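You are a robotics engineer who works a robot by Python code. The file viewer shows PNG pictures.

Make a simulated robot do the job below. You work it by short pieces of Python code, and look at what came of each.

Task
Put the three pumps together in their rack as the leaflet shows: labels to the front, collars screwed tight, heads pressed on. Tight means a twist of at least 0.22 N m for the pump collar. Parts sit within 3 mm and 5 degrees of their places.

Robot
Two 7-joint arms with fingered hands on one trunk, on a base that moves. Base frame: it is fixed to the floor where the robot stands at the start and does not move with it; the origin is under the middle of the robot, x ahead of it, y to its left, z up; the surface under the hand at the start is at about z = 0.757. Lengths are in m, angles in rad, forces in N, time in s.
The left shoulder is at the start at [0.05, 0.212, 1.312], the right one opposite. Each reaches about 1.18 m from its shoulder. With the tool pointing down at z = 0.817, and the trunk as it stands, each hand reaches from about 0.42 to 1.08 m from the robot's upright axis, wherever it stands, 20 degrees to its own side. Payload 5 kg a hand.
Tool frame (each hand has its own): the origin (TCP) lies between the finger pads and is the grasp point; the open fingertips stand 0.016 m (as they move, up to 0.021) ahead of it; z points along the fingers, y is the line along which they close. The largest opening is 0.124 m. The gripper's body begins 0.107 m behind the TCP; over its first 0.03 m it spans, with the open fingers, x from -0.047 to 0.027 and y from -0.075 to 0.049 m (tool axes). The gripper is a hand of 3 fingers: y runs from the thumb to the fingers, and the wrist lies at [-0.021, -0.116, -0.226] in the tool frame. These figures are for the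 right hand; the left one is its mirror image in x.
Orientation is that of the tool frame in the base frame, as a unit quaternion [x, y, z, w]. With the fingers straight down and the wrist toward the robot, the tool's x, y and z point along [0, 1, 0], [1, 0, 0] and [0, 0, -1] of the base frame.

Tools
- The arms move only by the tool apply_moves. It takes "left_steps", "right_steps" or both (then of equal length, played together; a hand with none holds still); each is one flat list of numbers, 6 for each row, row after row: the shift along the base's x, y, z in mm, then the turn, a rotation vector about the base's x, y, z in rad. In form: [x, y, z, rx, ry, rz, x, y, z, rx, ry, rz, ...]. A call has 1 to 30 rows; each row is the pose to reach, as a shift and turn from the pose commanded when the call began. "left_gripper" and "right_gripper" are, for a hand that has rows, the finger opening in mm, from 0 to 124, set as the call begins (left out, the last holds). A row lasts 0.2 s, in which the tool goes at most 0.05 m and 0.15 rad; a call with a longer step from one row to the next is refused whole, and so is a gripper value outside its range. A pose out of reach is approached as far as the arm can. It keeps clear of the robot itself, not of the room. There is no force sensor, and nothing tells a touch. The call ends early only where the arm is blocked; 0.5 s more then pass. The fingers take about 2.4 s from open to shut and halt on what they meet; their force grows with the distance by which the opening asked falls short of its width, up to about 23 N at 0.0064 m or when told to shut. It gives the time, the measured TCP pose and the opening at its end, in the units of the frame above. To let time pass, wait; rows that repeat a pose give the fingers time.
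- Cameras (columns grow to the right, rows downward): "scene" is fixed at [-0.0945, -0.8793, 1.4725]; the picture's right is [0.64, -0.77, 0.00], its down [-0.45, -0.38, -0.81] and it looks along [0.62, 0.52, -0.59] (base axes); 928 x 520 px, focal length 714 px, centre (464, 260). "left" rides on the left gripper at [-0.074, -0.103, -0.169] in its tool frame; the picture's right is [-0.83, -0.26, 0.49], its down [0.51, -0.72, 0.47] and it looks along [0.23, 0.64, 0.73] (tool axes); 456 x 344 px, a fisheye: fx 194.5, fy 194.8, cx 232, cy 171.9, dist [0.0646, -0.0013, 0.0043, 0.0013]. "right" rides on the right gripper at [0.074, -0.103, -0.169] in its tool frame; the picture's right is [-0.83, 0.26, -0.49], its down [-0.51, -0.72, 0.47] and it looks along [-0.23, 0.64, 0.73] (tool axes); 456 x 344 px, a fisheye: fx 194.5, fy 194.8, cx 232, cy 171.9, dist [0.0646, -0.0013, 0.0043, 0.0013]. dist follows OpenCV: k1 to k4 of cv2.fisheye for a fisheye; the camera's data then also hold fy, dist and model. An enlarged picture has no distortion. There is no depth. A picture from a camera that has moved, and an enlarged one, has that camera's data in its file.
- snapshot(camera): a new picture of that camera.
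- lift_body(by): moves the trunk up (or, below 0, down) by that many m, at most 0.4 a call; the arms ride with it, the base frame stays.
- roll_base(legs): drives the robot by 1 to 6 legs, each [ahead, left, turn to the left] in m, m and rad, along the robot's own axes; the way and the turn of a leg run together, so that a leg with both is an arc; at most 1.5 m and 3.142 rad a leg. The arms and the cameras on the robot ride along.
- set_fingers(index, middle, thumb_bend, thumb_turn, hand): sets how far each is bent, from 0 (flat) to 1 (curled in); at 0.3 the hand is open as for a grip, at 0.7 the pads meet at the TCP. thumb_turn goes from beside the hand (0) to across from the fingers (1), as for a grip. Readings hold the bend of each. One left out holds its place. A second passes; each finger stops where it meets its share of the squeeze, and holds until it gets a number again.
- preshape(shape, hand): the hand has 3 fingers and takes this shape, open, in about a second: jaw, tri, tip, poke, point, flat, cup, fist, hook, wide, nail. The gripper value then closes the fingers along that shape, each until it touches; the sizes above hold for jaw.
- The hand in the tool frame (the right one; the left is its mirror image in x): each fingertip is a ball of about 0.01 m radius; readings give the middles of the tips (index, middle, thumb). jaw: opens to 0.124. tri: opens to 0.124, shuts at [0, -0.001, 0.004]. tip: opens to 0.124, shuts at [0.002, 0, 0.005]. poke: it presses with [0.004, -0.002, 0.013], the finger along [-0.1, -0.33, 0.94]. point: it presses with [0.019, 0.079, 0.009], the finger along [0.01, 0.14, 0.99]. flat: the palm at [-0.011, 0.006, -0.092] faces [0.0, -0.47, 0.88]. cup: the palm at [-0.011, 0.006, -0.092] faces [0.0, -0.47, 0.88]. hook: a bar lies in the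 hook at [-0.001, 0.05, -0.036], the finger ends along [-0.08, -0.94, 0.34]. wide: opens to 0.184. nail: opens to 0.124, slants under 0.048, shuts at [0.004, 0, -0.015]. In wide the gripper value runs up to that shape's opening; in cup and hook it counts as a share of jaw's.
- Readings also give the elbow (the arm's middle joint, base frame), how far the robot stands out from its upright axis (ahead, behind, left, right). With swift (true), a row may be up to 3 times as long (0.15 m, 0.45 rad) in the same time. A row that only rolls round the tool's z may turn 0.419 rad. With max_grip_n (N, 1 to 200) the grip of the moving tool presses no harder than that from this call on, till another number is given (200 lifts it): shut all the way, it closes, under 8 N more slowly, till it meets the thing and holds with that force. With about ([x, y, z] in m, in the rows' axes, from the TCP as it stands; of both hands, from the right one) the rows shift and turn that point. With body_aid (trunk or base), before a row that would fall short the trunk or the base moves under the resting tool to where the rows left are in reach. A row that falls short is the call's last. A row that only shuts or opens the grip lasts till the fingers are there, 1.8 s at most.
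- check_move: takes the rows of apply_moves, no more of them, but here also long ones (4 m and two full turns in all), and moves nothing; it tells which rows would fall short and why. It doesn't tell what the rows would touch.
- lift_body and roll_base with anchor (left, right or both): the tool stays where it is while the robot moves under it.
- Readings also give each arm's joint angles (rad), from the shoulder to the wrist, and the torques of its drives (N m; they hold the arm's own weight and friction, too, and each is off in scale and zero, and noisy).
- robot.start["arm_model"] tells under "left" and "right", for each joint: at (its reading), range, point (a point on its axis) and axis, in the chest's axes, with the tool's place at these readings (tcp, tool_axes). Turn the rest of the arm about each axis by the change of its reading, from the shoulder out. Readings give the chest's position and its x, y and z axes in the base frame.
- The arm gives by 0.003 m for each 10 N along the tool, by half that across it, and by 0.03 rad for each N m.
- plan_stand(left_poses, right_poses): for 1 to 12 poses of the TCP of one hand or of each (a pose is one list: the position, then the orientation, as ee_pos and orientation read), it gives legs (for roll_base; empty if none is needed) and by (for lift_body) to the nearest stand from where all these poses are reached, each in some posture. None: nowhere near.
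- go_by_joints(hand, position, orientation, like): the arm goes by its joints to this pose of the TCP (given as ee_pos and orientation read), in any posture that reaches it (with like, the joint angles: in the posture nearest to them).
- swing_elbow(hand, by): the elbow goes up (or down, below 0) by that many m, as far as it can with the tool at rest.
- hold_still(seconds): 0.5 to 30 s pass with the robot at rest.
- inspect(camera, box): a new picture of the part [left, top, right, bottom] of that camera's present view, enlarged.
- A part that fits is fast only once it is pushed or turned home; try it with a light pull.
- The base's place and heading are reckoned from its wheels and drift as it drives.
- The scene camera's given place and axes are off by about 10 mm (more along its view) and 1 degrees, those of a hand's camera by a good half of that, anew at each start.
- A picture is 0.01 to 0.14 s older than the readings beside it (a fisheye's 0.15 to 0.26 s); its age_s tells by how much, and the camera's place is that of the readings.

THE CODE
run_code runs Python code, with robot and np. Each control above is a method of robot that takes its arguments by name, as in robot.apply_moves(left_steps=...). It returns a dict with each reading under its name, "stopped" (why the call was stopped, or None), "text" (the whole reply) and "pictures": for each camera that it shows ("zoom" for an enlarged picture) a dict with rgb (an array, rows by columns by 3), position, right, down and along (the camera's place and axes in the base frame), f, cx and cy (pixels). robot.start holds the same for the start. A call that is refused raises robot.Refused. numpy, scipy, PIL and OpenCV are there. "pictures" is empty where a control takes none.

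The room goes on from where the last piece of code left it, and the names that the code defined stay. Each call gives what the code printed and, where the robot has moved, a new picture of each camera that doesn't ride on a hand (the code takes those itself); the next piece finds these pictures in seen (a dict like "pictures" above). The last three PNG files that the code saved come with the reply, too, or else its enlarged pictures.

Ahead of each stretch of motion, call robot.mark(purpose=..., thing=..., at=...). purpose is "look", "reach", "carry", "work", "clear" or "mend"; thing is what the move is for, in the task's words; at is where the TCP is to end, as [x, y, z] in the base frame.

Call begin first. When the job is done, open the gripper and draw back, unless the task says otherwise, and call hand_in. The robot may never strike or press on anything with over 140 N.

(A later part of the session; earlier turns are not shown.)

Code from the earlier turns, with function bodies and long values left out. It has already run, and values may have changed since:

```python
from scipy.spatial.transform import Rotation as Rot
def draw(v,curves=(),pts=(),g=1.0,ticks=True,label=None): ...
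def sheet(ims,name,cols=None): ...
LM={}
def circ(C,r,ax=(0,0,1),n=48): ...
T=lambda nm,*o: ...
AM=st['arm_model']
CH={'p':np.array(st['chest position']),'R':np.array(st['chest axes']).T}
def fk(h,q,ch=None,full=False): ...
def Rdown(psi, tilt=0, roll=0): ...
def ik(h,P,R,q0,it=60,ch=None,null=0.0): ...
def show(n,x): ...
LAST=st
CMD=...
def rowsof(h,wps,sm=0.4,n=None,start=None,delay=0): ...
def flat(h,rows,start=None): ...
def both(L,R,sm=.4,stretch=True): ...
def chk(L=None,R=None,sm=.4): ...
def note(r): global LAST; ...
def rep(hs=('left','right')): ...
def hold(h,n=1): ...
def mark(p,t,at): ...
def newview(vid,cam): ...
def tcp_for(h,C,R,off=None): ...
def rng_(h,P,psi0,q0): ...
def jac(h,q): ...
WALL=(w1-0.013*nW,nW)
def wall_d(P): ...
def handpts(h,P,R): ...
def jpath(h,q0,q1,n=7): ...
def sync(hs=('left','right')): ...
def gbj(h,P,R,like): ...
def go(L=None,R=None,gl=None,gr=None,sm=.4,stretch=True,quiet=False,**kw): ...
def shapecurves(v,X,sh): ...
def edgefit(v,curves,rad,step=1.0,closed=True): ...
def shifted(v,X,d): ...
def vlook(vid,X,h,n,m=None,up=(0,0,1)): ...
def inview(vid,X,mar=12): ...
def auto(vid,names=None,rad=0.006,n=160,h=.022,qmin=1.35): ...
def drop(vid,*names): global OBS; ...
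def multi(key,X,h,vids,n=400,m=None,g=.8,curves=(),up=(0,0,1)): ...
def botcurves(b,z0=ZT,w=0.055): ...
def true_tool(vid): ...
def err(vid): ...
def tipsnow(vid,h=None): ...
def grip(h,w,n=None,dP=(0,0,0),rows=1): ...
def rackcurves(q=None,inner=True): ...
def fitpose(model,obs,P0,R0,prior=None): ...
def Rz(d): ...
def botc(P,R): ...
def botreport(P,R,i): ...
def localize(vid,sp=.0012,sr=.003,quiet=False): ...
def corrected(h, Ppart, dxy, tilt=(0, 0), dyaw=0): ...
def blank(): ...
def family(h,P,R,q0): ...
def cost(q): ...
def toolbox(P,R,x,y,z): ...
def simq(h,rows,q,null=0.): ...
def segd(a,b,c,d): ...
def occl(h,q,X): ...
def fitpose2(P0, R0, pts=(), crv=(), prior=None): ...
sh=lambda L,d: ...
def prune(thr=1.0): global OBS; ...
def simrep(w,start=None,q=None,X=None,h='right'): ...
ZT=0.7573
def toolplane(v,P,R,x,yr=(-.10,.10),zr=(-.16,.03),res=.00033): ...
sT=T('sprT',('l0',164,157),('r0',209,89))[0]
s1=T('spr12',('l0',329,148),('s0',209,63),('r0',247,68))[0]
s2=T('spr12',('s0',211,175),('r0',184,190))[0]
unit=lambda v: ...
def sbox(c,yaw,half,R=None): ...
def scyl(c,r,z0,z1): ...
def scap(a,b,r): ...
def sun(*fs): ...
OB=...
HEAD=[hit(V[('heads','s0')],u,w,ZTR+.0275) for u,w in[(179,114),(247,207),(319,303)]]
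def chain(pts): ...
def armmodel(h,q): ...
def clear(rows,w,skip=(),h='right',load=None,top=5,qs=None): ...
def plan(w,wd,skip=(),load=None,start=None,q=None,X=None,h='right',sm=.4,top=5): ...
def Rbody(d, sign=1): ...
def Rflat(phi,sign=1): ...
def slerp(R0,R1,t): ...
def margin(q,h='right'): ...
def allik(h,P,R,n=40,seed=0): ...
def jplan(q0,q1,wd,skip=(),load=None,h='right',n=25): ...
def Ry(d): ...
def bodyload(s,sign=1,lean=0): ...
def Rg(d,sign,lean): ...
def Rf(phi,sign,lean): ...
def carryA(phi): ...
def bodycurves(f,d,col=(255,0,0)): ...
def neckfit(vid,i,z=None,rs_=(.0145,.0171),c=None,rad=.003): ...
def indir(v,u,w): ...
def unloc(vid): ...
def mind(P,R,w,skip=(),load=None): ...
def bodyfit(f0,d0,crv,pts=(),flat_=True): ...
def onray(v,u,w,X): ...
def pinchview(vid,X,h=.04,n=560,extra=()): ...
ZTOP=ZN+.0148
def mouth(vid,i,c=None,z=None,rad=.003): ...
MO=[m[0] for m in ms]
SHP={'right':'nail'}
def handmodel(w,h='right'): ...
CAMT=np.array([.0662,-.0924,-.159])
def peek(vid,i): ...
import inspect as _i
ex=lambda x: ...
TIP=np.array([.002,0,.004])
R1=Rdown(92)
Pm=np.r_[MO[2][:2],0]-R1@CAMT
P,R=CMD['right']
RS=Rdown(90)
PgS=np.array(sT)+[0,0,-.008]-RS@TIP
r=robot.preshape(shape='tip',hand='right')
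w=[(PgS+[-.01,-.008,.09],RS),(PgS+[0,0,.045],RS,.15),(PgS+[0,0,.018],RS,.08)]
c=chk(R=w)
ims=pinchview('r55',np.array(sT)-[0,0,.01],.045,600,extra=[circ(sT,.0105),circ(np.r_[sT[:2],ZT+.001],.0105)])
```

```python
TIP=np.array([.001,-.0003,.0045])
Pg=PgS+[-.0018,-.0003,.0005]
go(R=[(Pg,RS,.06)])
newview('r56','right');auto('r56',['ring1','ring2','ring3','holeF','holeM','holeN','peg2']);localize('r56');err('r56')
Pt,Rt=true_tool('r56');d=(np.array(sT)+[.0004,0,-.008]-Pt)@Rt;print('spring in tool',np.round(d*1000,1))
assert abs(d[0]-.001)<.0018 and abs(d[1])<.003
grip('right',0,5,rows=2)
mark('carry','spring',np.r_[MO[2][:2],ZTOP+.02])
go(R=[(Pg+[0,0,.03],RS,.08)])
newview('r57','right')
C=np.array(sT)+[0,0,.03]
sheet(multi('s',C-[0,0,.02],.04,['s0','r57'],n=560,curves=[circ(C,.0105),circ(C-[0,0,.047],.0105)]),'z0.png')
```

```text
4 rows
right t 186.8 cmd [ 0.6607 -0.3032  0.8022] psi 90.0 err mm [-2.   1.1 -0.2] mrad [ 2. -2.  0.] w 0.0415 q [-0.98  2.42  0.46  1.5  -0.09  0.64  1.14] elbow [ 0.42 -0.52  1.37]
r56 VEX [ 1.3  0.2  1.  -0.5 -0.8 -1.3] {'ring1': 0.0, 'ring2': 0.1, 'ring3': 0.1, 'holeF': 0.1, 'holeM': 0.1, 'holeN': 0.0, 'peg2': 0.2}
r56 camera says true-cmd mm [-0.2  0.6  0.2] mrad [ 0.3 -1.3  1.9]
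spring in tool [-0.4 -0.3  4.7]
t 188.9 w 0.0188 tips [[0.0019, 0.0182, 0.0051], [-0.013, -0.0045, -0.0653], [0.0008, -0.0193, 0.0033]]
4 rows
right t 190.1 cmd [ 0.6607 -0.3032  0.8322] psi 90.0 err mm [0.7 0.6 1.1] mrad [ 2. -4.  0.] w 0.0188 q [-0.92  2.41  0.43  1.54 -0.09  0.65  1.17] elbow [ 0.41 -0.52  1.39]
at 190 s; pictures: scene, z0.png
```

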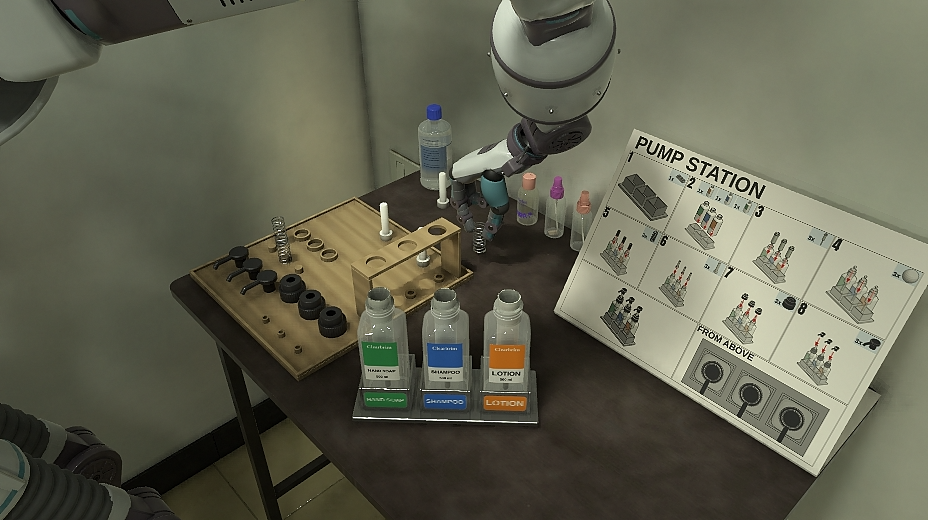

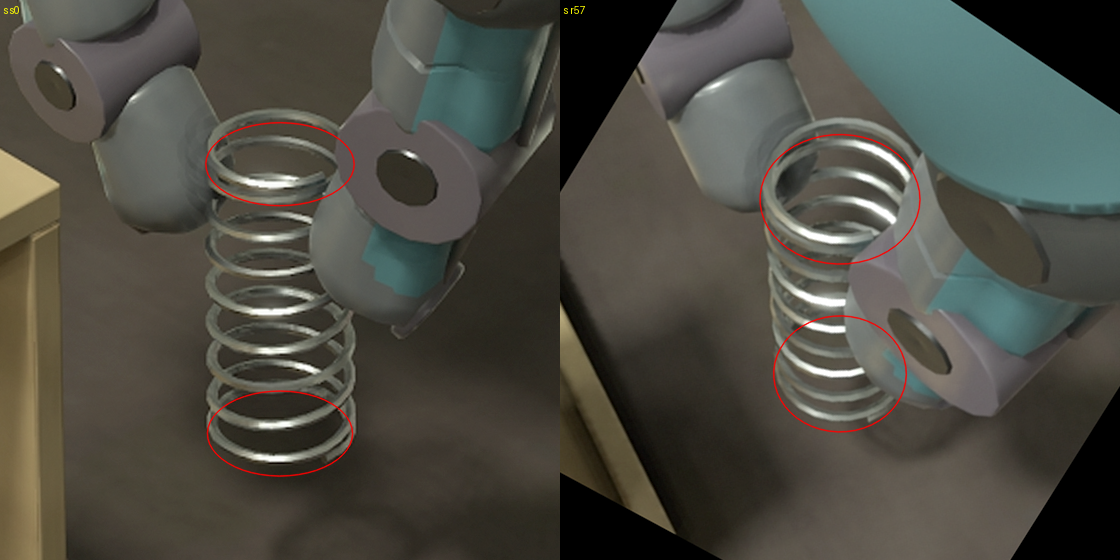

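```python
OB.pop('sprT',None)
SB=np.array([.0005,0,.042])
load=np.array([[.0005,0,z,.0105] for z in(.005,.015,.025,.0315)])
P,R=CMD['right'];R2=Rdown(120);P2=np.r_[MO[2][:2],ZTOP+.006]-R2@SB
w=[(P+[0,-.01,.06],R),(np.r_[P2[:2]+[.07,.07],1.005],Rdown(112)),(P2+[0,0,.014],R2,.15),(P2,R2,.06)]
plan(w,.019,load=load,X=[np.r_[MO[2][:2],ZTOP]]);c=chk(R=w);assert 'every row' in c['text']
mark('carry','spring',P2+[0,0,-.03])
go(R=w)
newview('r58','right')
X=np.r_[MO[2][:2],ZTOP+.022]
sheet(multi('s',X,.04,['s0','r58'],n=700,curves=[circ(np.r_[MO[2][:2],ZTOP],.0138)]),'z0.png')
```

```text
14 rows; q [-0.1   2.06 -0.18  1.83 -0.55  1.19  0.87] elbow [ 0.18 -0.64  1.49] margins [0.26 0.16 2.15 0.68 2.31 0.81 1.8 ] err 0.000 step 0.10 view 0.091
  clear: top2 6 (load r13), bottle2 20 (load r13), stand 34 (index r0), rim 42 (load r0), table 43 (load r0)
14 rows: every row is in reach
right fingertips at the last pose, as now bent (base frame): [[0.431, -0.503, 0.982], [0.455, -0.514, 1.056], [0.452, -0.534, 0.984]]
14 rows
right t 193.3 cmd [ 0.4422 -0.5177  0.9875] psi 120.0 err mm [-0.4  0.1 -0.7] mrad [-2. -1. -4.] w 0.0188 q [-0.11  2.05 -0.16  1.82 -0.56  1.19  0.89] elbow [ 0.17 -0.64  1.49]
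at 193 s; pictures: scene, z0.png
```

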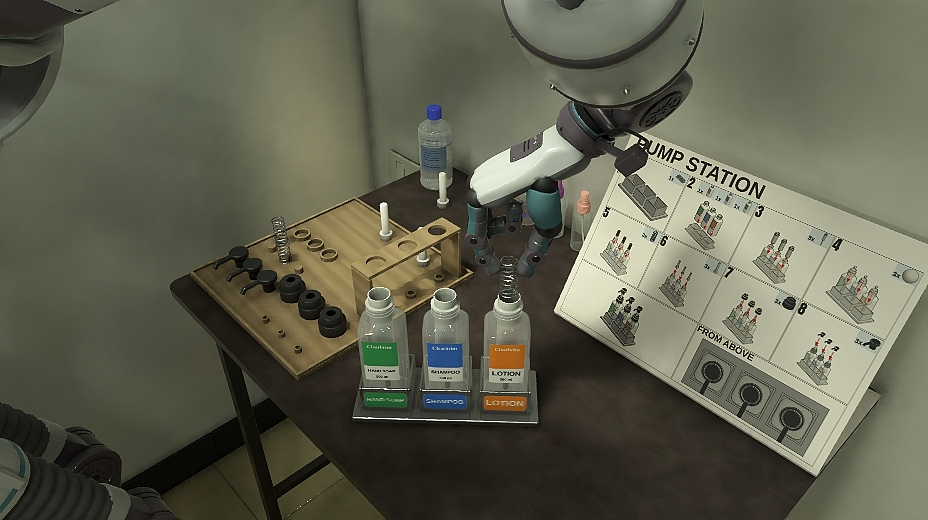

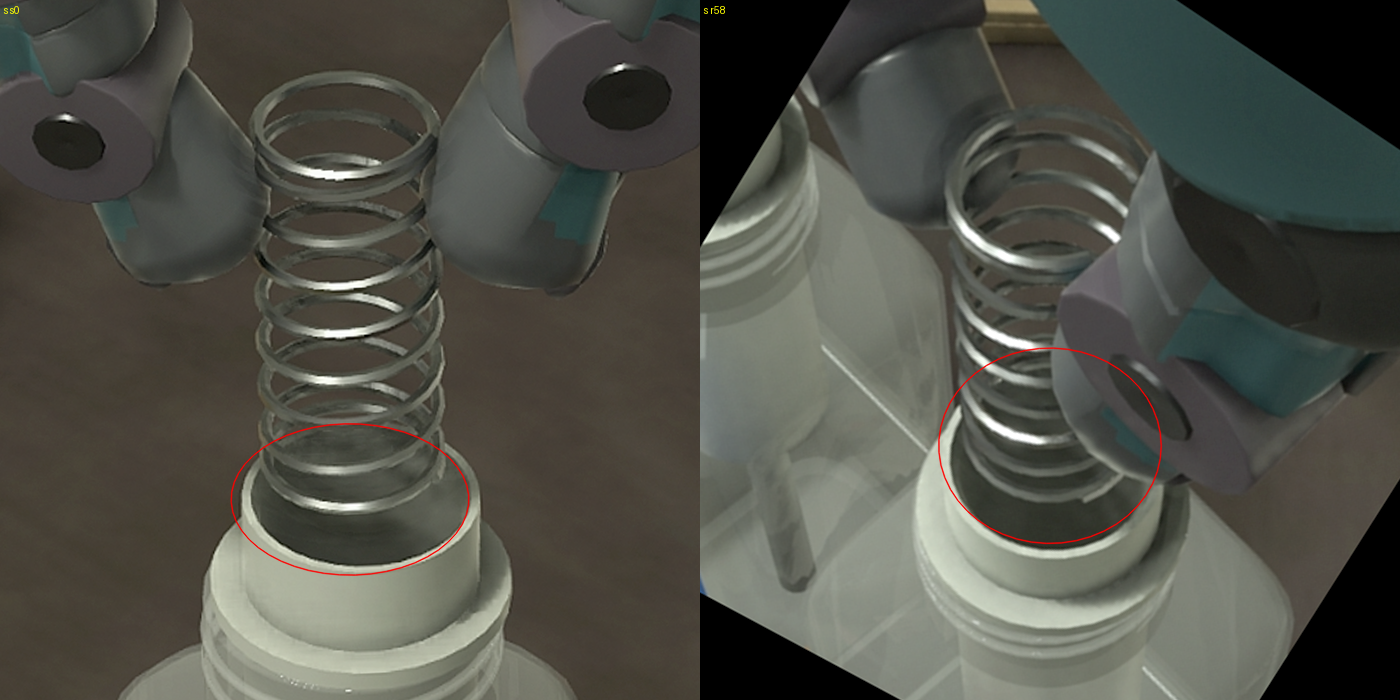

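```python
ims=[]
for i in range(3):
    Y,o,im=mouth('s0',i);print(i,np.round(Y,4),np.round((Y[:2]-MO[i][:2])*1000,1));ims.append(im)
Y,o,im=mouth('r58',2);print(np.round(Y,4));ims.append(im)
Bs=show('spring bottom',T('s',('s0',353,455),('r58',348,429)))
Ts=show('spring top',T('s',('s0',346,125),('r58',352,190)))
M=show('mouth',T('s',('s0',360,499),('r58',351.5,459)))
print('bottom-mouth',np.round((Bs-M)*1000,1),'top-bottom',np.round((Ts-Bs)*1000,1))
sheet(ims,'z0.png')
```

```text
0 [ 0.3469 -0.3924  0.9395] [-0.1 -0.1]
1 [ 0.3956 -0.4564  0.9395] [1.2 0.1]
2 [ 0.4425 -0.5189  0.9395] [ 0.7 -0.9]
[ 0.4415 -0.5205  0.9395]
spring bottom [ 0.4413 -0.5193  0.9464] [0.6, 0.6]
spring top [ 0.442  -0.5178  0.9928] [0.5, 0.5]
mouth [ 0.4417 -0.52    0.94  ] [0.5, 0.5]
bottom-mouth [-0.4  0.7  6.4] top-bottom [ 0.6  1.5 46.4]
at 193 s; pictures: z0.png
```

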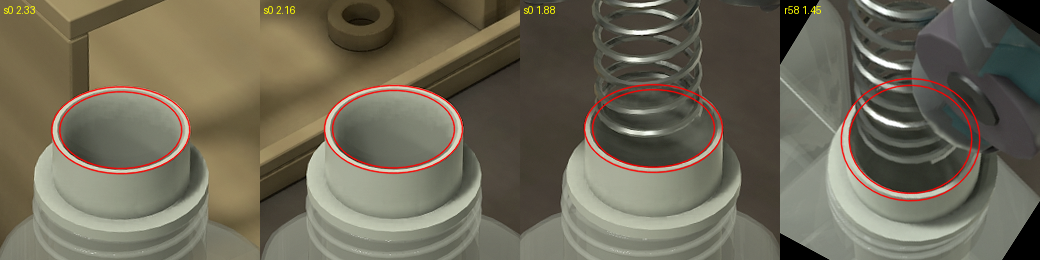

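```python
MO=[np.array(m,float) for m in MO]
MO[1][:2]=[.3956,-.4564];MO[2][:2]=[.4425,-.5189]
P,R=CMD['right'];d=np.array([.0003,-.0010,0])
go(R=[(P+d+[0,0,-.004],R,.03),(P+d+[0,0,-.028],R,.04)])
newview('r59','right')
X=np.r_[MO[2][:2],ZTOP+.005]
ims=multi('s',X,.035,['s0','r59'],n=460)
sheet(ims,'z0.png')
```

```text
6 rows
right t 194.8 cmd [ 0.4425 -0.5187  0.9595] psi 120.0 err mm [-0.3 -0.6  0.5] mrad [-2. -1. -6.] w 0.0188 q [-0.19  2.03 -0.13  1.8  -0.58  1.16  0.88] elbow [ 0.18 -0.64  1.47]
at 195 s; pictures: scene, z0.png
```

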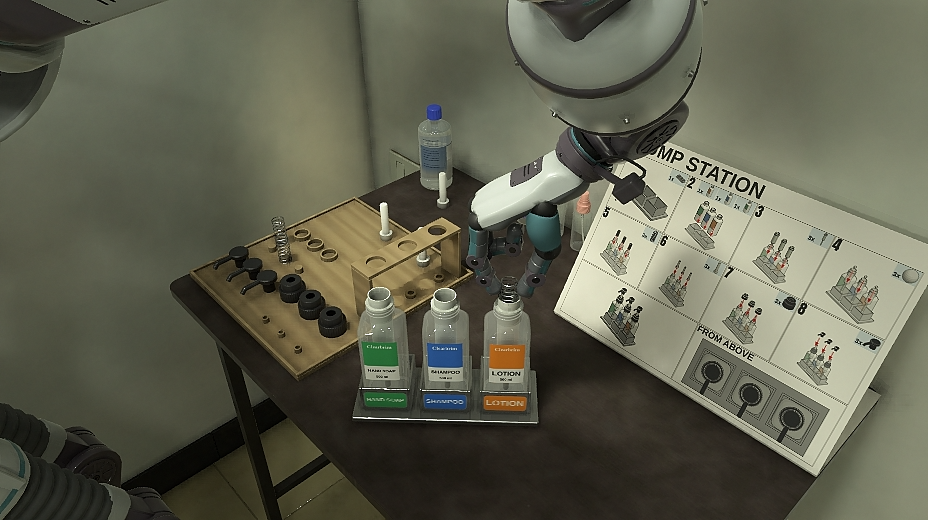

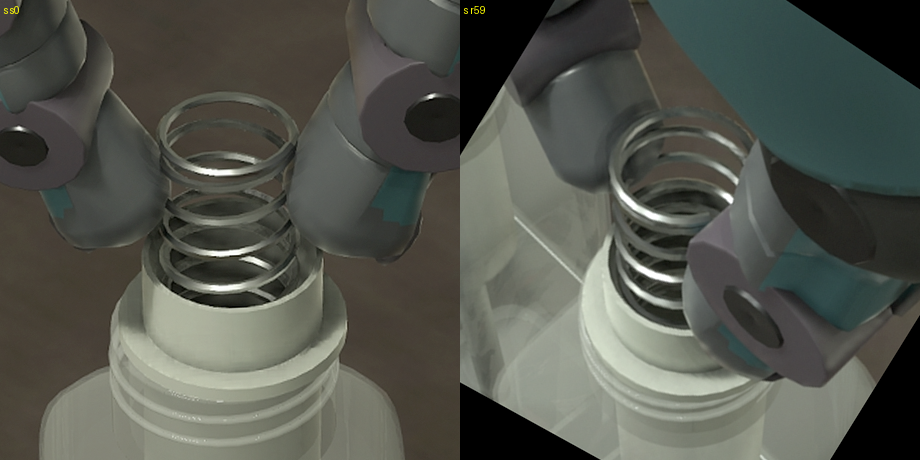

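```python
grip('right',38,5)
newview('r60','right')
sheet(multi('s',X,.035,['s0','r60'],n=400),'z0.png')
print(AM['right']['range'])
```

```text
t 196.3 w 0.0383 tips [[0.001, 0.0291, 0.005], [-0.0129, -0.0051, -0.0577], [-0.0004, -0.0307, 0.0043]]
[[-1.15192, 2.96706], [-0.40143, 2.56563], [-2.56563, 2.56563], [0.03491, 2.51327], [-2.86234, 2.86234], [-2.00713, 2.00713], [-3.00197, 3.00197]]
at 196 s; pictures: scene, z0.png
```

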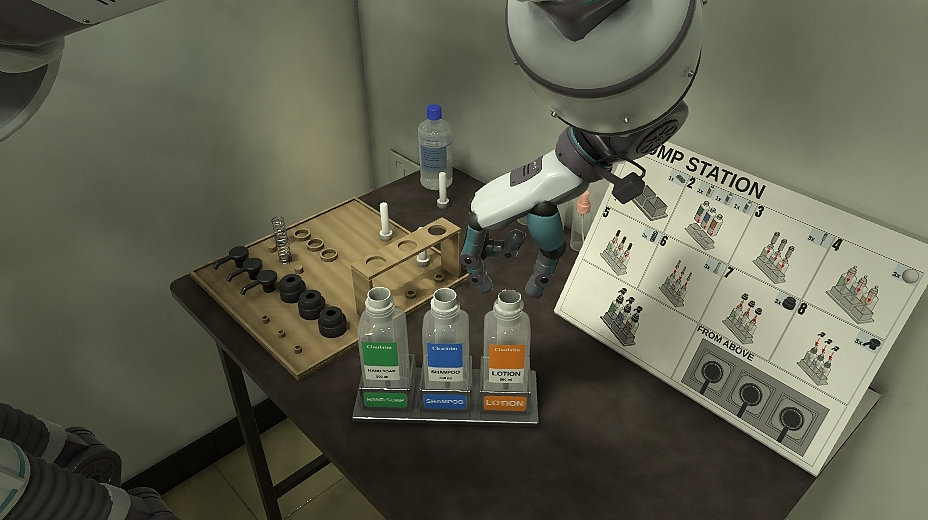

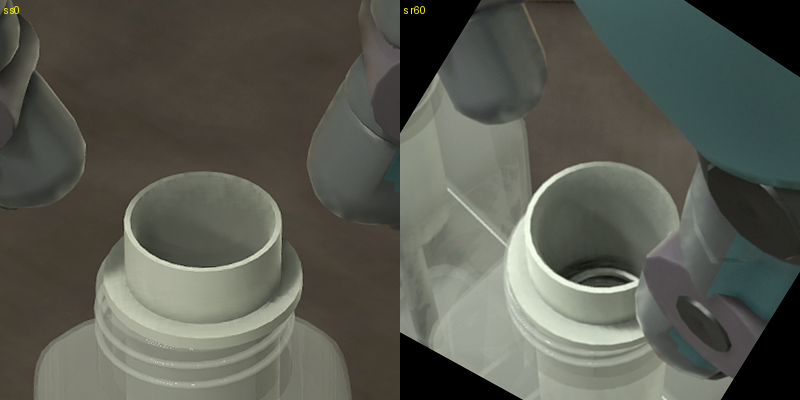

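```python
q0=np.array(LAST['right_joint angles']);rg=np.array(AM['right']['range'])
def RT(psi,ty=0,tx=0): return Rdown(psi)@Rot.from_rotvec([0,ty,0]).as_matrix()@Rot.from_rotvec([tx,0,0]).as_matrix()
def reach(P,R,qs=np.array([-.6,2.3,.3,2.1,-.3,.3,1.8])):
    q,e,er=ik('right',P,R,qs,it=60,null=.05)
    return q,e,er,np.minimum(q-rg[:,0],rg[:,1]-q)
for nm,X,sk in(('s1',np.array(s1)-[0,0,.008],('spr1','spr2')),('s2',np.array(s2)-[0,0,.008],('spr2',))):
    print(nm)
    for psi in (10,30,50,70,90,110,130):
        row=[]
        for ty,tx_ in((0,0),(-.2,0),(-.4,0),(.2,0),(.4,0),(0,.2),(0,-.2)):
            R=RT(psi,ty,tx_);P=X-R@TIP;q,e,er,m=reach(P,R)
            row.append('%5.0f|%4.2f|%3.0f'%(e*1000+er*300,m.min(),1000*mind(P,R,.038,skip=sk)[0]))
        print(psi,'  '.join(row))
```

```text
s1
10    89|0.02| 22    130|0.02| 22    175|0.02| 21     55|0.02| 22     31|0.02| 23     80|0.02| 16    109|0.02| 24
30    55|0.02| 24     94|0.02| 24    137|0.02| 24     24|0.02| 25      4|0.02| 25     61|0.02| 19     62|0.02| 24
50    28|0.02| 24     59|0.02| 23     96|0.02| 23      7|0.02| 24      1|0.02| 25     49|0.02| 18     23|0.02| 24
70    15|0.02| 24     31|0.02| 23     57|0.02| 23     11|0.02| 24     21|0.02| 25     45|0.02| 18      1|0.02| 24
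90    19|0.02| 24     15|0.02| 23     25|0.02| 23     34|0.02| 24     59|0.02| 25     54|0.02| 18      3|0.02| 24
110    38|0.02| 24     17|0.02| 23      8|0.02| 23     69|0.02| 24    105|0.02| 24     64|0.02| 18     28|0.02| 19
130    69|0.02| 22     35|0.02| 22     10|0.02| 23    109|0.02| 22    151|0.02| 22     83|0.02| 19     69|0.02| 17
s2
10    53|0.02| 11     93|0.02| 11    138|0.02|  9     19|0.02| 11      0|0.02| 11     38|0.02| 15     77|0.02|  9
30    18|0.02|  2     57|0.02| -1    102|0.02| -4      0|0.02|  5      0|0.02|  8     18|0.02| -0     30|0.02|  7
50     0|0.04| -4     22|0.02| -5     62|0.02| -6      0|0.05| -3      0|0.04| -2      4|0.02|-11      0|0.02|  2
70     0|0.03|  1      0|0.03|  2     22|0.02|  4      0|0.02| -1      0|0.02| -2      0|0.02| -3      0|0.02|  6
90     0|0.02| 14      0|0.03| 15      0|0.04| 16      0|0.02| 11     11|0.02|  8     27|0.02| 12      0|0.02| 15
110     0|0.02| 22      0|0.04| 21      0|0.03| 19     19|0.02| 20     55|0.02| 13     15|0.02| 16      0|0.03| 24
130    19|0.02| 18      0|0.02| 18      0|0.06| 17     59|0.02| 19    102|0.02| 15     34|0.02| 11     21|0.02| 22
at 196 s; pictures: none, as the robot has not moved
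```

```python
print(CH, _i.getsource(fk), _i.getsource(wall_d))
X=np.array(s1)-[0,0,.008]
for dz in (0,-.05,-.1,-.15):
    print('dz',dz)
    for psi in (50,70,90,110):
        row=[]
        for ty,tx_ in((0,0),(0,-.15),(0,-.3),(0,-.45),(-.2,-.2),(.2,-.2)):
            R=RT(psi,ty,tx_);P=X-R@TIP-[0,0,dz];q,e,er,m=reach(P,R)
            row.append('%5.0f|%4.2f,%4.2f'%(e*1000+er*300,m[0],m[1]))
        print(psi,'  '.join(row))
R=Rdown(80);Pq=X-R@TIP
c=chk(R=[(CMD['right'][0]+[0,0,.03],CMD['right'][1]),(Pq+[0,0,.15],R),(Pq,R)])
```

```text
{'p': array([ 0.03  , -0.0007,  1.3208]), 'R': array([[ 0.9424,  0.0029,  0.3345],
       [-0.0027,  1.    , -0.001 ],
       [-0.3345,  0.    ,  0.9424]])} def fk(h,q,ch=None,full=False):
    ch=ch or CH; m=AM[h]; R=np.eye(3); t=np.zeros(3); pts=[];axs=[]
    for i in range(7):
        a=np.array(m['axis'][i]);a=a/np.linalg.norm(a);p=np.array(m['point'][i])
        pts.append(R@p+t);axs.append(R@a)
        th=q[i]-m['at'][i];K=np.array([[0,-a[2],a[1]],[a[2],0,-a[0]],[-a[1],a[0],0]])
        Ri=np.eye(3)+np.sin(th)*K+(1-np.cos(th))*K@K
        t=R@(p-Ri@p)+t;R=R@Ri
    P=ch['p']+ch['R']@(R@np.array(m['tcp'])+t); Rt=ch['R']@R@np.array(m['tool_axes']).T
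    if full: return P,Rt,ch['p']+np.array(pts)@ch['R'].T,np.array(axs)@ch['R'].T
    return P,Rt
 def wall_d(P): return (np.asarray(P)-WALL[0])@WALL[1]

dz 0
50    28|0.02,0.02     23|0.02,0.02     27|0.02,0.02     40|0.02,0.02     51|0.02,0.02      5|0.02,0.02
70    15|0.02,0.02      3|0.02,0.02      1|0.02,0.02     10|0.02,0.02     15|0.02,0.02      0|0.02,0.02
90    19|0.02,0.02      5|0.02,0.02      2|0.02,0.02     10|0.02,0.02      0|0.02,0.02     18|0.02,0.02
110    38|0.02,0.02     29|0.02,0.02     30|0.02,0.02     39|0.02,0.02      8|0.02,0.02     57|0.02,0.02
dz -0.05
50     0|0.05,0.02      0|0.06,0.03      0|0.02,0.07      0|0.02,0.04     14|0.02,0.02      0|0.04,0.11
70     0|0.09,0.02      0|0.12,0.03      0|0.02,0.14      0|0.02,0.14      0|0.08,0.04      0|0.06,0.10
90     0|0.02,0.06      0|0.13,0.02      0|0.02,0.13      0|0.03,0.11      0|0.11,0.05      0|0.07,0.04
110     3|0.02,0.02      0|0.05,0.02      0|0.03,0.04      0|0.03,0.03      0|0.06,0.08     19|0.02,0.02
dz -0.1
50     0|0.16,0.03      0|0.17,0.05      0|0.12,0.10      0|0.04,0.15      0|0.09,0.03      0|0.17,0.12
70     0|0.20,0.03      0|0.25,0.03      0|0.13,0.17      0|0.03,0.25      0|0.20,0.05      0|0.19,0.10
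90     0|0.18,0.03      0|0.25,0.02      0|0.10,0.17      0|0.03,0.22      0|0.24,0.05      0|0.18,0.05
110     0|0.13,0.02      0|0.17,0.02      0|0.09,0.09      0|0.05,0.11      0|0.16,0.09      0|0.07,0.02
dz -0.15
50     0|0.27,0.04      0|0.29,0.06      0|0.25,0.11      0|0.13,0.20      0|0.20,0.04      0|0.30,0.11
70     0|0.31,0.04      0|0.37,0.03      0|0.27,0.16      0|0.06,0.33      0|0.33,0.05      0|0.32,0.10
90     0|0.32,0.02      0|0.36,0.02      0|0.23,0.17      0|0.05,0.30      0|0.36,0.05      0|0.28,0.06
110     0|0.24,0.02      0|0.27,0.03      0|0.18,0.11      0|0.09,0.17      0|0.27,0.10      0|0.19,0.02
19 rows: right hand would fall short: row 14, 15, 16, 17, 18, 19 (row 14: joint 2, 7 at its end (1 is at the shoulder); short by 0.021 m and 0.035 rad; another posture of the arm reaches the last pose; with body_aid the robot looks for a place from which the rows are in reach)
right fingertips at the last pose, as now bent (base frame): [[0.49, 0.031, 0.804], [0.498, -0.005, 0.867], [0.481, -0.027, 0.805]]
at 196 s; pictures: scene
```

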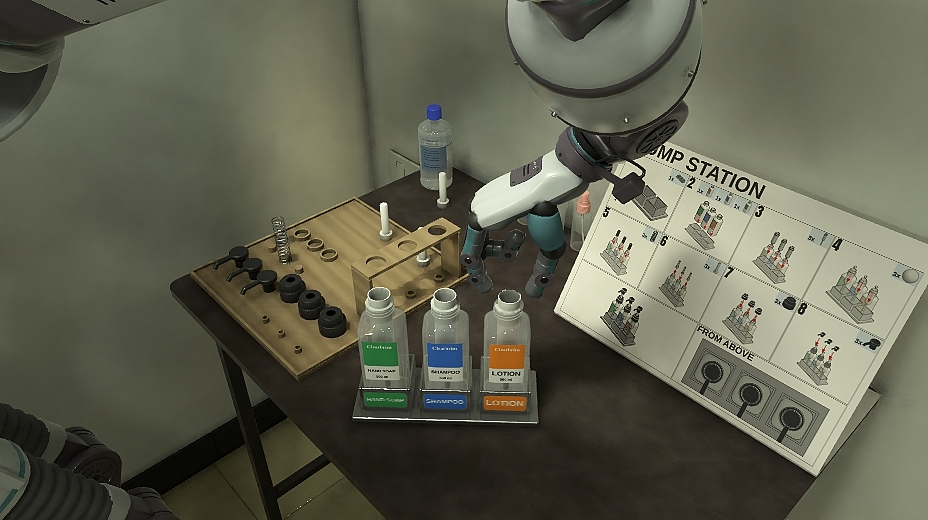

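```python
print('left elbow',LAST['left_elbow'] if 'left_elbow' in LAST else [k for k in LAST])
ql=np.array(LAST['left_joint angles']);Pl,Rl,pts,ax=fk('left',ql,full=True);print(np.round(ql,2),np.round(pts,2),np.round(wall_d(pts),3),np.round(Rl,2),WALL)
print({k:v for k,v in robot.start.items() if k not in('pictures','text','arm_model')})
for dz in (0,-.06,-.09,-.12):
    print('dz',dz)
    o=[]
    for nm,X,psi in(('h1',np.r_[HEAD[0][:2],.785],82),('h2',np.r_[HEAD[1][:2],.785],82),('s1',np.array(s1)-[0,0,.004],80),('s1',np.array(s1)-[0,0,.004],100),('pis3',LM['pis3']-[0,0,.008],50),('pis3',LM['pis3']-[0,0,.008],90)):
        q,e,er,m=reach(X-[0,0,dz],Rdown(psi));o.append('%s %.0f %s'%(nm,e*1000+er*300,np.round(q,2)))
    print('\n'.join(o))
    for i in (0,2):
      for z in (.935,1.03):
        q=np.array([-.2,1.9,0,2.,-.8,1.2,1.1]);ok=[]
        for rng in (range(130,320,10),range(120,-20,-10)):
            q=np.array([-.2,1.9,0,2.,-.8,1.2,1.1])
            for psi in rng:
                q,e,er=ik('right',np.r_[MO[i][:2],z-dz],Rdown(psi),q,it=25)
                if e<.001 and er<.005: ok.append(psi)
                else: break
        print('  pump',i,z,min(ok),max(ok))
```

```text
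left elbow [0.433, 0.1712, 1.6023]
[ 2.55 -0.01 -1.38  1.34  1.43 -1.49  0.02] [[ 0.05  0.13  1.31]
 [ 0.05  0.21  1.31]
 [ 0.17  0.21  1.4 ]
 [ 0.43  0.17  1.6 ]
 [ 0.47  0.04  1.66]
 [ 0.49 -0.25  1.74]
 [ 0.52 -0.26  1.71]] [0.249 0.166 0.152 0.157 0.279 0.562 0.57 ] [[ 0.72  0.43  0.54]
 [ 0.25 -0.89  0.38]
 [ 0.64 -0.14 -0.75]] (array([0.2386, 0.3527, 0.    ]), array([-0.1324, -0.9912,  0.    ]))
{'stopped': None, 'time_s': 0.0, 'left_ee_pos': [0.688, -0.0852, 1.0846], 'left_orientation': [0.707, 0.707, 0.0, -0.001], 'left_gripper_width': 0.1237, 'left_shape': 'jaw', 'left_bend': [0.3, 0.3, 0.3, 0.97], 'left_fingertips': [[-0.0092, 0.0711, 0.0044], [0.0158, 0.071, 0.005], [0.0, -0.0721, 0.0023]], 'left_joint angles': [1.166, 0.07, -0.707, 1.909, 0.183, -1.995, 0.768], 'left_joint torques': [36.22, -5.48, 10.39, 9.38, -0.77, 1.45, 0.29], 'left_elbow': [0.4211, 0.2229, 1.0049], 'right_ee_pos': [0.4326, -0.5411, 1.0363], 'right_orientation': [0.707, 0.707, 0.0, 0.0], 'right_gripper_width': 0.1236, 'right_shape': 'jaw', 'right_bend': [0.3, 0.3, 0.3, 0.97], 'right_fingertips': [[0.0092, 0.071, 0.0031], [-0.0154, 0.072, 0.0049], [0.0003, -0.0716, 0.0023]], 'right_joint angles': [0.436, 2.295, -0.836, 2.295, 0.291, -0.131, 1.744], 'right_joint torques': [7.46, 35.03, 10.59, -5.37, -0.56, -0.43, 0.49], 'right_elbow': [0.0465, -0.5878, 1.6074], 'trunk travel left (down, up)': [-0.499, 0.064], 'robot x, y, heading': [-0.0019, 0.0016, 0.003], 'stands out': [0.784, 0.26, 0.308, 0.679], 'chest position': [0.0303, 0.0019, 1.3191], 'chest axes': [[0.9418, 0.0, -0.3362], [0.0, 1.0, 0.0], [0.3362, 0.0, 0.9418]]}
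dz 0
h1 38 [-1.13  2.55  0.66  2.24  0.25 -0.32  1.04]
h2 0 [-1.13  2.55  0.59  2.24  0.11 -0.33  1.15]
s1 15 [-1.13  2.55  0.76  2.1   0.75 -0.27  0.6 ]
s1 27 [-1.13  2.55  0.8   2.02 -1.32  0.28  2.43]
pis3 2 [-1.11  2.55  0.77  1.54 -1.28  0.2   2.98]
pis3 45 [-1.13  2.55  0.82  1.4  -0.45  0.6   1.59]
  pump 0 0.935 30 240
  pump 0 1.03 50 230
  pump 2 0.935 -10 310
  pump 2 1.03 -10 310
dz -0.06
h1 0 [-1.11  2.55  0.75  2.3   0.51 -0.41  0.85]
h2 0 [-0.99  2.53  0.58  2.33  0.24 -0.32  1.1 ]
s1 0 [-1.04  2.54  0.79  2.16  0.94 -0.31  0.5 ]
s1 0 [-1.07  2.55  0.85  2.06 -1.3   0.37  2.49]
pis3 0 [-0.98  2.55  0.71  1.61 -1.2   0.22  2.98]
pis3 6 [-1.13  2.55  0.93  1.36 -0.56  0.74  1.72]
  pump 0 0.935 40 230
  pump 0 1.03 50 230
  pump 2 0.935 -10 310
  pump 2 1.03 -10 310
dz -0.09
h1 0 [-1.04  2.54  0.75  2.33  0.57 -0.41  0.84]
h2 0 [-0.92  2.53  0.57  2.37  0.31 -0.31  1.08]
s1 0 [-0.98  2.53  0.79  2.19  1.03 -0.31  0.45]
s1 0 [-1.    2.55  0.84  2.09 -1.23  0.37  2.46]
pis3 0 [-0.92  2.55  0.69  1.64 -1.15  0.23  2.96]
pis3 0 [-1.09  2.55  0.92  1.37 -0.56  0.77  1.75]
  pump 0 0.935 50 230
  pump 0 1.03 50 230
  pump 2 0.935 -10 310
  pump 2 1.03 -10 310
dz -0.12
h1 0 [-0.97  2.54  0.75  2.37  0.65 -0.4   0.81]
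h2 0 [-0.84  2.53  0.56  2.4   0.39 -0.29  1.05]
s1 0 [-0.91  2.53  0.78  2.22  1.13 -0.31  0.39]
s1 0 [-0.93  2.55  0.83  2.12 -1.15  0.38  2.43]
pis3 0 [-0.86  2.55  0.67  1.66 -1.08  0.25  2.92]
pis3 0 [-1.03  2.55  0.89  1.39 -0.52  0.78  1.75]
  pump 0 0.935 50 230
  pump 0 1.03 50 230
  pump 2 0.935 -10 310
  pump 2 1.03 0 310
at 196 s; pictures: none, as the robot has not moved
```

```python
P,R=CMD['right'];RS=Rdown(108);PgS=np.array(s2)+[0,0,-.008]-RS@TIP
Pa=np.r_[PgS[:2]+[0,-.01],.97]
w=[(P+[0,0,.03],R,.15),(np.r_[P[:2]+[.02,.12],1.0],R),(Pa,RS)]
q=plan(w,.038);c=chk(R=w)
plan([(PgS,RS)],.038,skip=('spr2',),start=(Pa,RS),q=q)
```

```text
14 rows; q [-0.69  2.55  0.6   2.2  -0.6   0.38  1.82] elbow [ 0.41 -0.47  1.5 ] margins [0.46 0.02 1.96 0.31 2.26 0.83 1.18] err 0.000 step 0.24 
  clear: top2 15 (index r0), bottle2 28 (index r0), top1 28 (index r0), bottle1 38 (index r0), top0 82 (index r3)
14 rows: every row is in reach
right fingertips at the last pose, as now bent (base frame): [[0.445, -0.027, 0.965], [0.469, -0.055, 1.028], [0.465, -0.083, 0.966]]
6 rows; q [-1.1   2.55  0.71  2.04 -1.06  0.31  2.04] elbow [ 0.46 -0.46  1.34] margins [0.06 0.02 1.85 0.32 1.81 1.64 0.96] err 0.000 step 0.12 
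  clear: head1 23 (index r5), spr1 25 (index r5), tray 29 (index r5), head2 30 (index r5), table 37 (index r5)
at 196 s; pictures: scene
```

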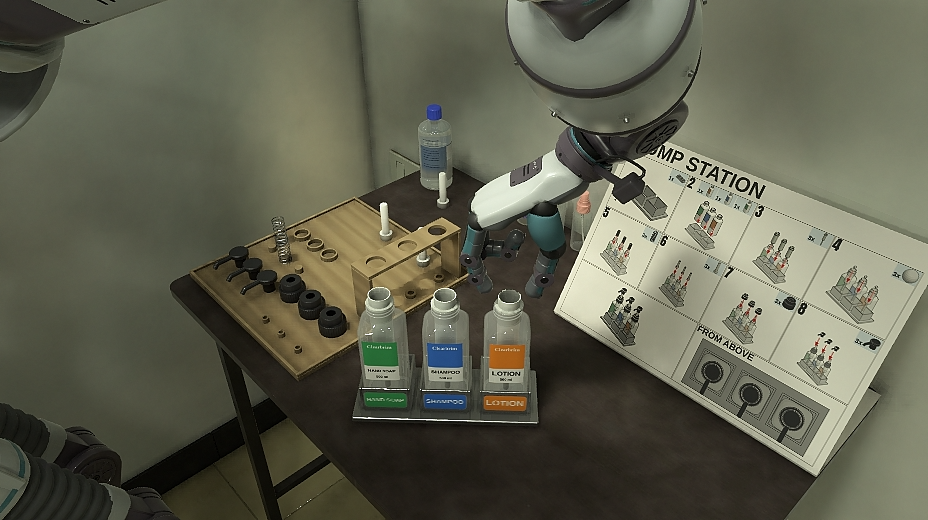

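```python
mark('reach','spring',PgS)
go(R=w)
b={k:LAST[k] for k in('left_ee_pos','right_ee_pos','left_elbow','chest position')}
r=robot.lift_body(by=-.09);note(r);print(r['text'][:1800]);print(b)
```

```text
14 rows
right t 199.8 cmd [ 0.4554 -0.0541  0.97  ] psi 108.0 err mm [-1.7  2.5 -0.7] mrad [ 0. -2. -3.] w 0.0385 q [-0.7   2.51  0.65  2.22 -0.73  0.41  1.94] elbow [ 0.41 -0.48  1.48]
time_s: 201.5
left_ee_pos: [0.6405, -0.271, 1.4546]
left_orientation: [0.918, 0.187, 0.322, -0.14]
left_gripper_width: 0.0576
left_shape: jaw
left_bend: [0.52, 0.51, 0.51, 1.0]
left_fingertips: [[-0.0079, 0.0376, 0.0048], [0.0146, 0.0387, 0.0058], [0.0003, -0.0394, 0.0032]]
left_joint angles: [2.438, -0.147, -0.941, 1.375, 1.019, -1.866, -0.065]
left_joint torques: [34.1, 10.18, 14.92, -3.27, -1.07, 1.24, 0.28]
left_elbow: [0.5089, 0.111, 1.3971]
right_ee_pos: [0.454, -0.054, 0.8817]
right_orientation: [-0.155, 0.988, 0.0, 0.002]
right_gripper_width: 0.0385
right_shape: tip
right_bend: [0.57, 0.93, 0.58, 1.0]
right_fingertips: [[0.001, 0.0291, 0.005], [-0.0136, -0.0046, -0.0569], [-0.0004, -0.0307, 0.0043]]
right_joint angles: [-0.454, 2.559, 0.564, 2.283, -0.574, 0.325, 1.817]
right_joint torques: [29.49, 9.32, 11.72, -2.01, 0.03, -0.53, 0.61]
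right_elbow: [0.4313, -0.4616, 1.4189]
trunk travel left (down, up): [-0.405, 0.159]
robot x, y, heading: [-0.0035, -0.0011, 0.001]
stands out: [0.691, 0.27, 0.286, 0.551]
chest position: [0.0585, -0.0015, 1.2206]
chest axes: [[0.8726, -0.0026, -0.4884], [0.003, 1.0, 0.0], [0.4884, -0.0015, 0.8726]]
{'left_ee_pos': [0.6428, -0.2696, 1.5427], 'right_ee_pos': [0.4537, -0.0516, 0.9693], 'left_elbow': [0.4308, 0.1665, 1.5994], 'chest position': [0.0355, -0.0001, 1.3145]}
at 201 s; pictures: scene
```

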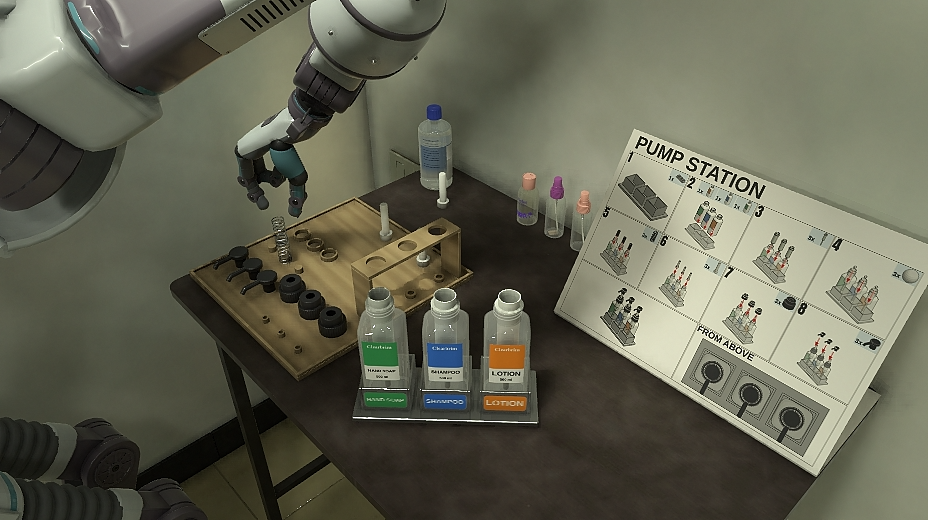

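```python
CMD['right']=[np.array([.4548,-.0535,.8803]),RS];sync(('left',))
newview('r61','right');ims=auto('r61');sheet(ims,'z1.png',6);localize('r61');err('r61')
cur=[circ(s1,.0105),circ(s2,.0105)]
ims=multi('s',(np.array(s1)+s2)/2-[0,0,.02],.06,['s0','r61'],n=560,curves=cur)
cur=[circ(np.r_[h_[:2],.793],.016) for h_ in HEAD]
ims+=multi('h',np.r_[HEAD[1][:2],.785]+[-.015,0,0],.08,['s0','r61'],n=560,curves=cur,g=.6)
sheet(ims,'z0.png',2)
```

```text
r61 VEX [ 1.   0.9  0.8  0.3  2.3 -1.1] {'ring1': 3.8, 'ring2': 0.2, 'ring3': 0.4, 'peg2': 0.1, 'pegB3': 0.1, 'collar3': 0.1, 'collar2': 0.1, 'collar1': 0.1}
r61 camera says true-cmd mm [ 1.5 -0.1  0.3] mrad [ 1.5 -5.5 -0.2]
at 201 s; pictures: z1.png, z0.png
```

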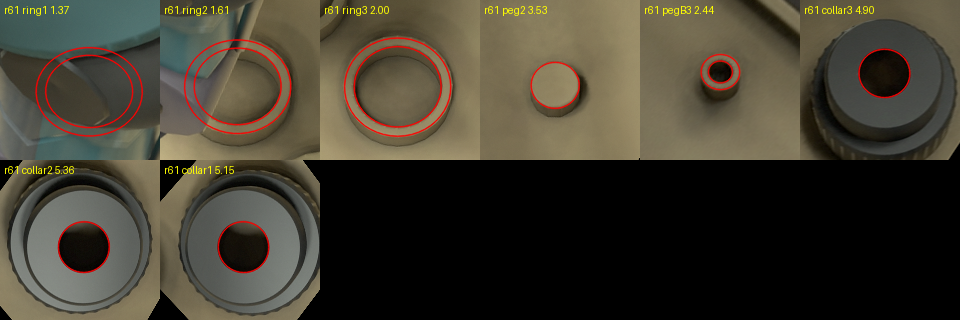

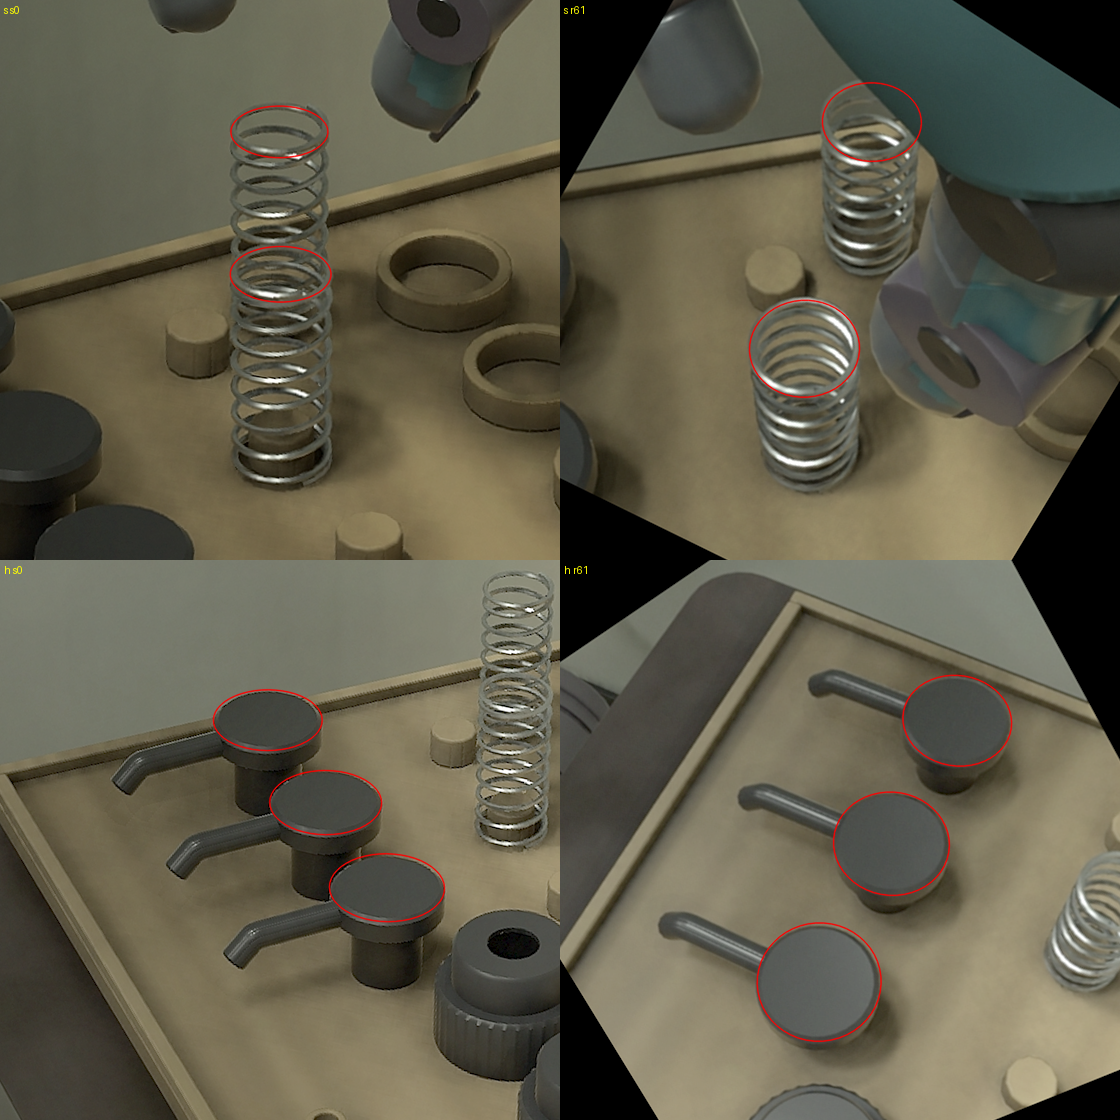

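```python
LMN=['ring2','ring3','peg2','pegB3','collar1','collar2','collar3']
Pg=PgS+[-.001,0,0]
w=[(Pg+[0,0,.03],RS,.12),(Pg,RS,.06)]
plan(w,.038,skip=('spr2',));c=chk(R=w);assert 'every row' in c['text']
go(R=w)
newview('r62','right');ims=auto('r62',LMN+['ring1']);sheet(ims,'z1.png',8);localize('r62');err('r62')
Pt,Rt=true_tool('r62');d=(np.array(s2)+[0,0,-.008]-Pt)@Rt;print('spring in tool',np.round(d*1000,1))
sheet(pinchview('r62',np.array(s2)-[0,0,.012],.045,560,extra=[circ(s2,.0105)]),'z0.png')
```

```text
7 rows; q [-0.67  2.55  0.64  2.22 -0.93  0.29  2.07] elbow [ 0.46 -0.47  1.34] margins [0.48 0.02 1.93 0.24 1.93 1.67 0.93] err 0.000 step 0.09 
  clear: head1 22 (index r6), spr1 26 (index r6), head2 29 (index r6), tray 29 (index r6), table 37 (index r6)
7 rows: every row is in reach
right fingertips at the last pose, as now bent (base frame): [[0.445, -0.018, 0.804], [0.469, -0.046, 0.866], [0.464, -0.073, 0.805]]
7 rows
right t 203.4 cmd [ 0.4544 -0.0441  0.8097] psi 108.0 err mm [2.  0.7 1.1] mrad [ 1. -4. -3.] w 0.0385 q [-0.66  2.55  0.63  2.22 -0.92  0.28  2.06] elbow [ 0.47 -0.47  1.34]
r62 VEX [-0.8 -0.3  3.4  1.8 -1.2  0.3] {'ring2': 0.2, 'ring3': 0.3, 'peg2': 0.2, 'collar1': 0.1, 'collar2': 0.1}
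r62 camera says true-cmd mm [ 0.6  1.1 -1.3] mrad [-2.9 -1.3  0.4]
spring in tool [ 0.9 -1.4  3.3]
at 203 s; pictures: scene, z1.png, z0.png
```

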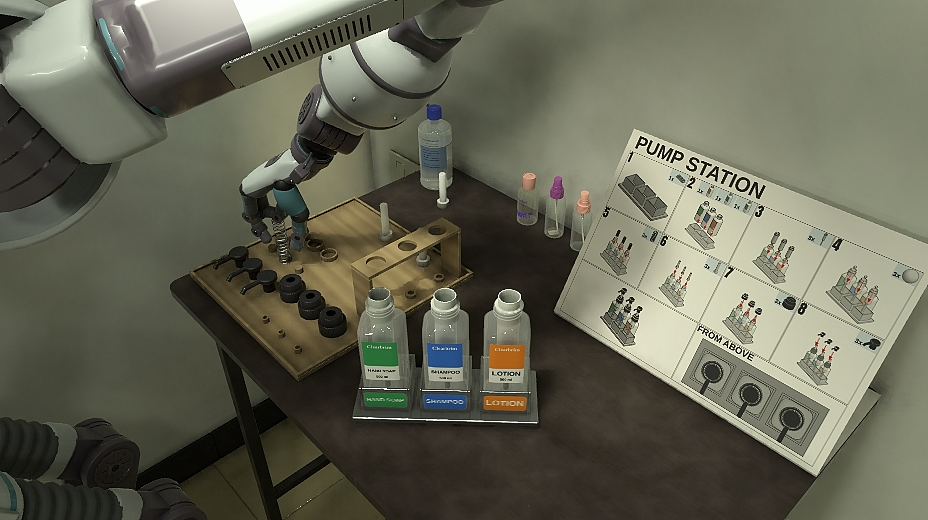

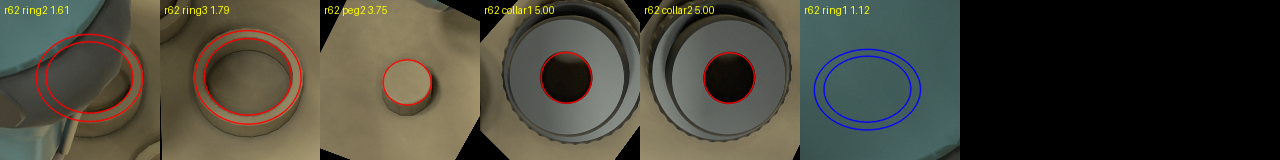

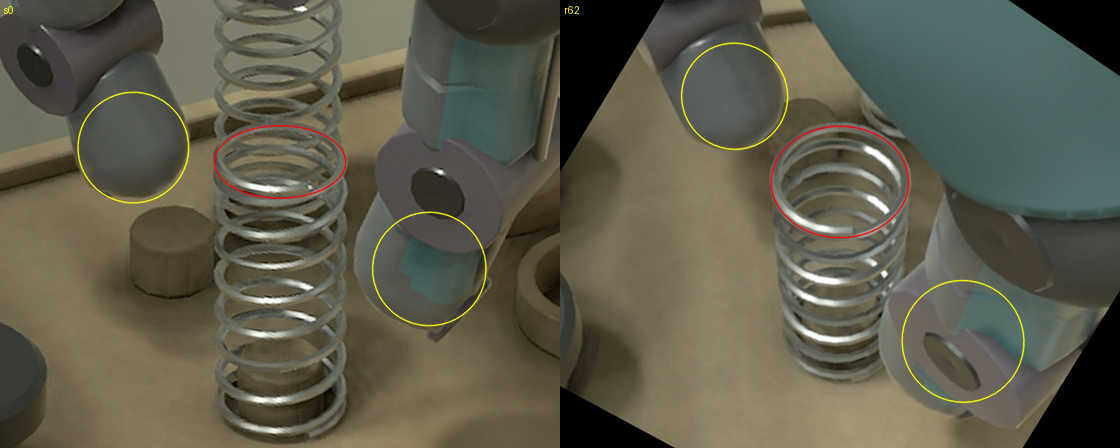

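```python
grip('right',0,5,dP=RS@np.array([0,-.0012,0])+[0,0,.0005],rows=2)
P,R=CMD['right']
R2=Rdown(122);P2=np.r_[MO[1][:2],ZTOP+.006]-R2@SB
mark('carry','spring',P2+[0,0,-.028])
go(R=[(P+[0,0,.025],R,.06)])
newview('r63','right')
C=np.array(s2)+[0,0,.026]
sheet(multi('s',C-[0,0,.02],.04,['s0','r63'],n=480,curves=[circ(C,.0105),circ(C-[0,0,.047],.0105)]),'z0.png')
```

```text
t 204.2 w 0.0245 tips [[0.0016, 0.0222, 0.0051], [-0.0136, -0.0046, -0.0569], [-0.0004, -0.0226, 0.0043]]
4 rows
right t 205.6 cmd [ 0.4548 -0.0452  0.8352] psi 108.0 err mm [ 1.7 -1.4 -1.5] mrad [ 1. -4. -3.] w 0.0149 q [-0.66  2.47  0.72  2.25 -1.04  0.39  2.19] elbow [ 0.45 -0.49  1.33]
at 206 s; pictures: scene, z0.png
```

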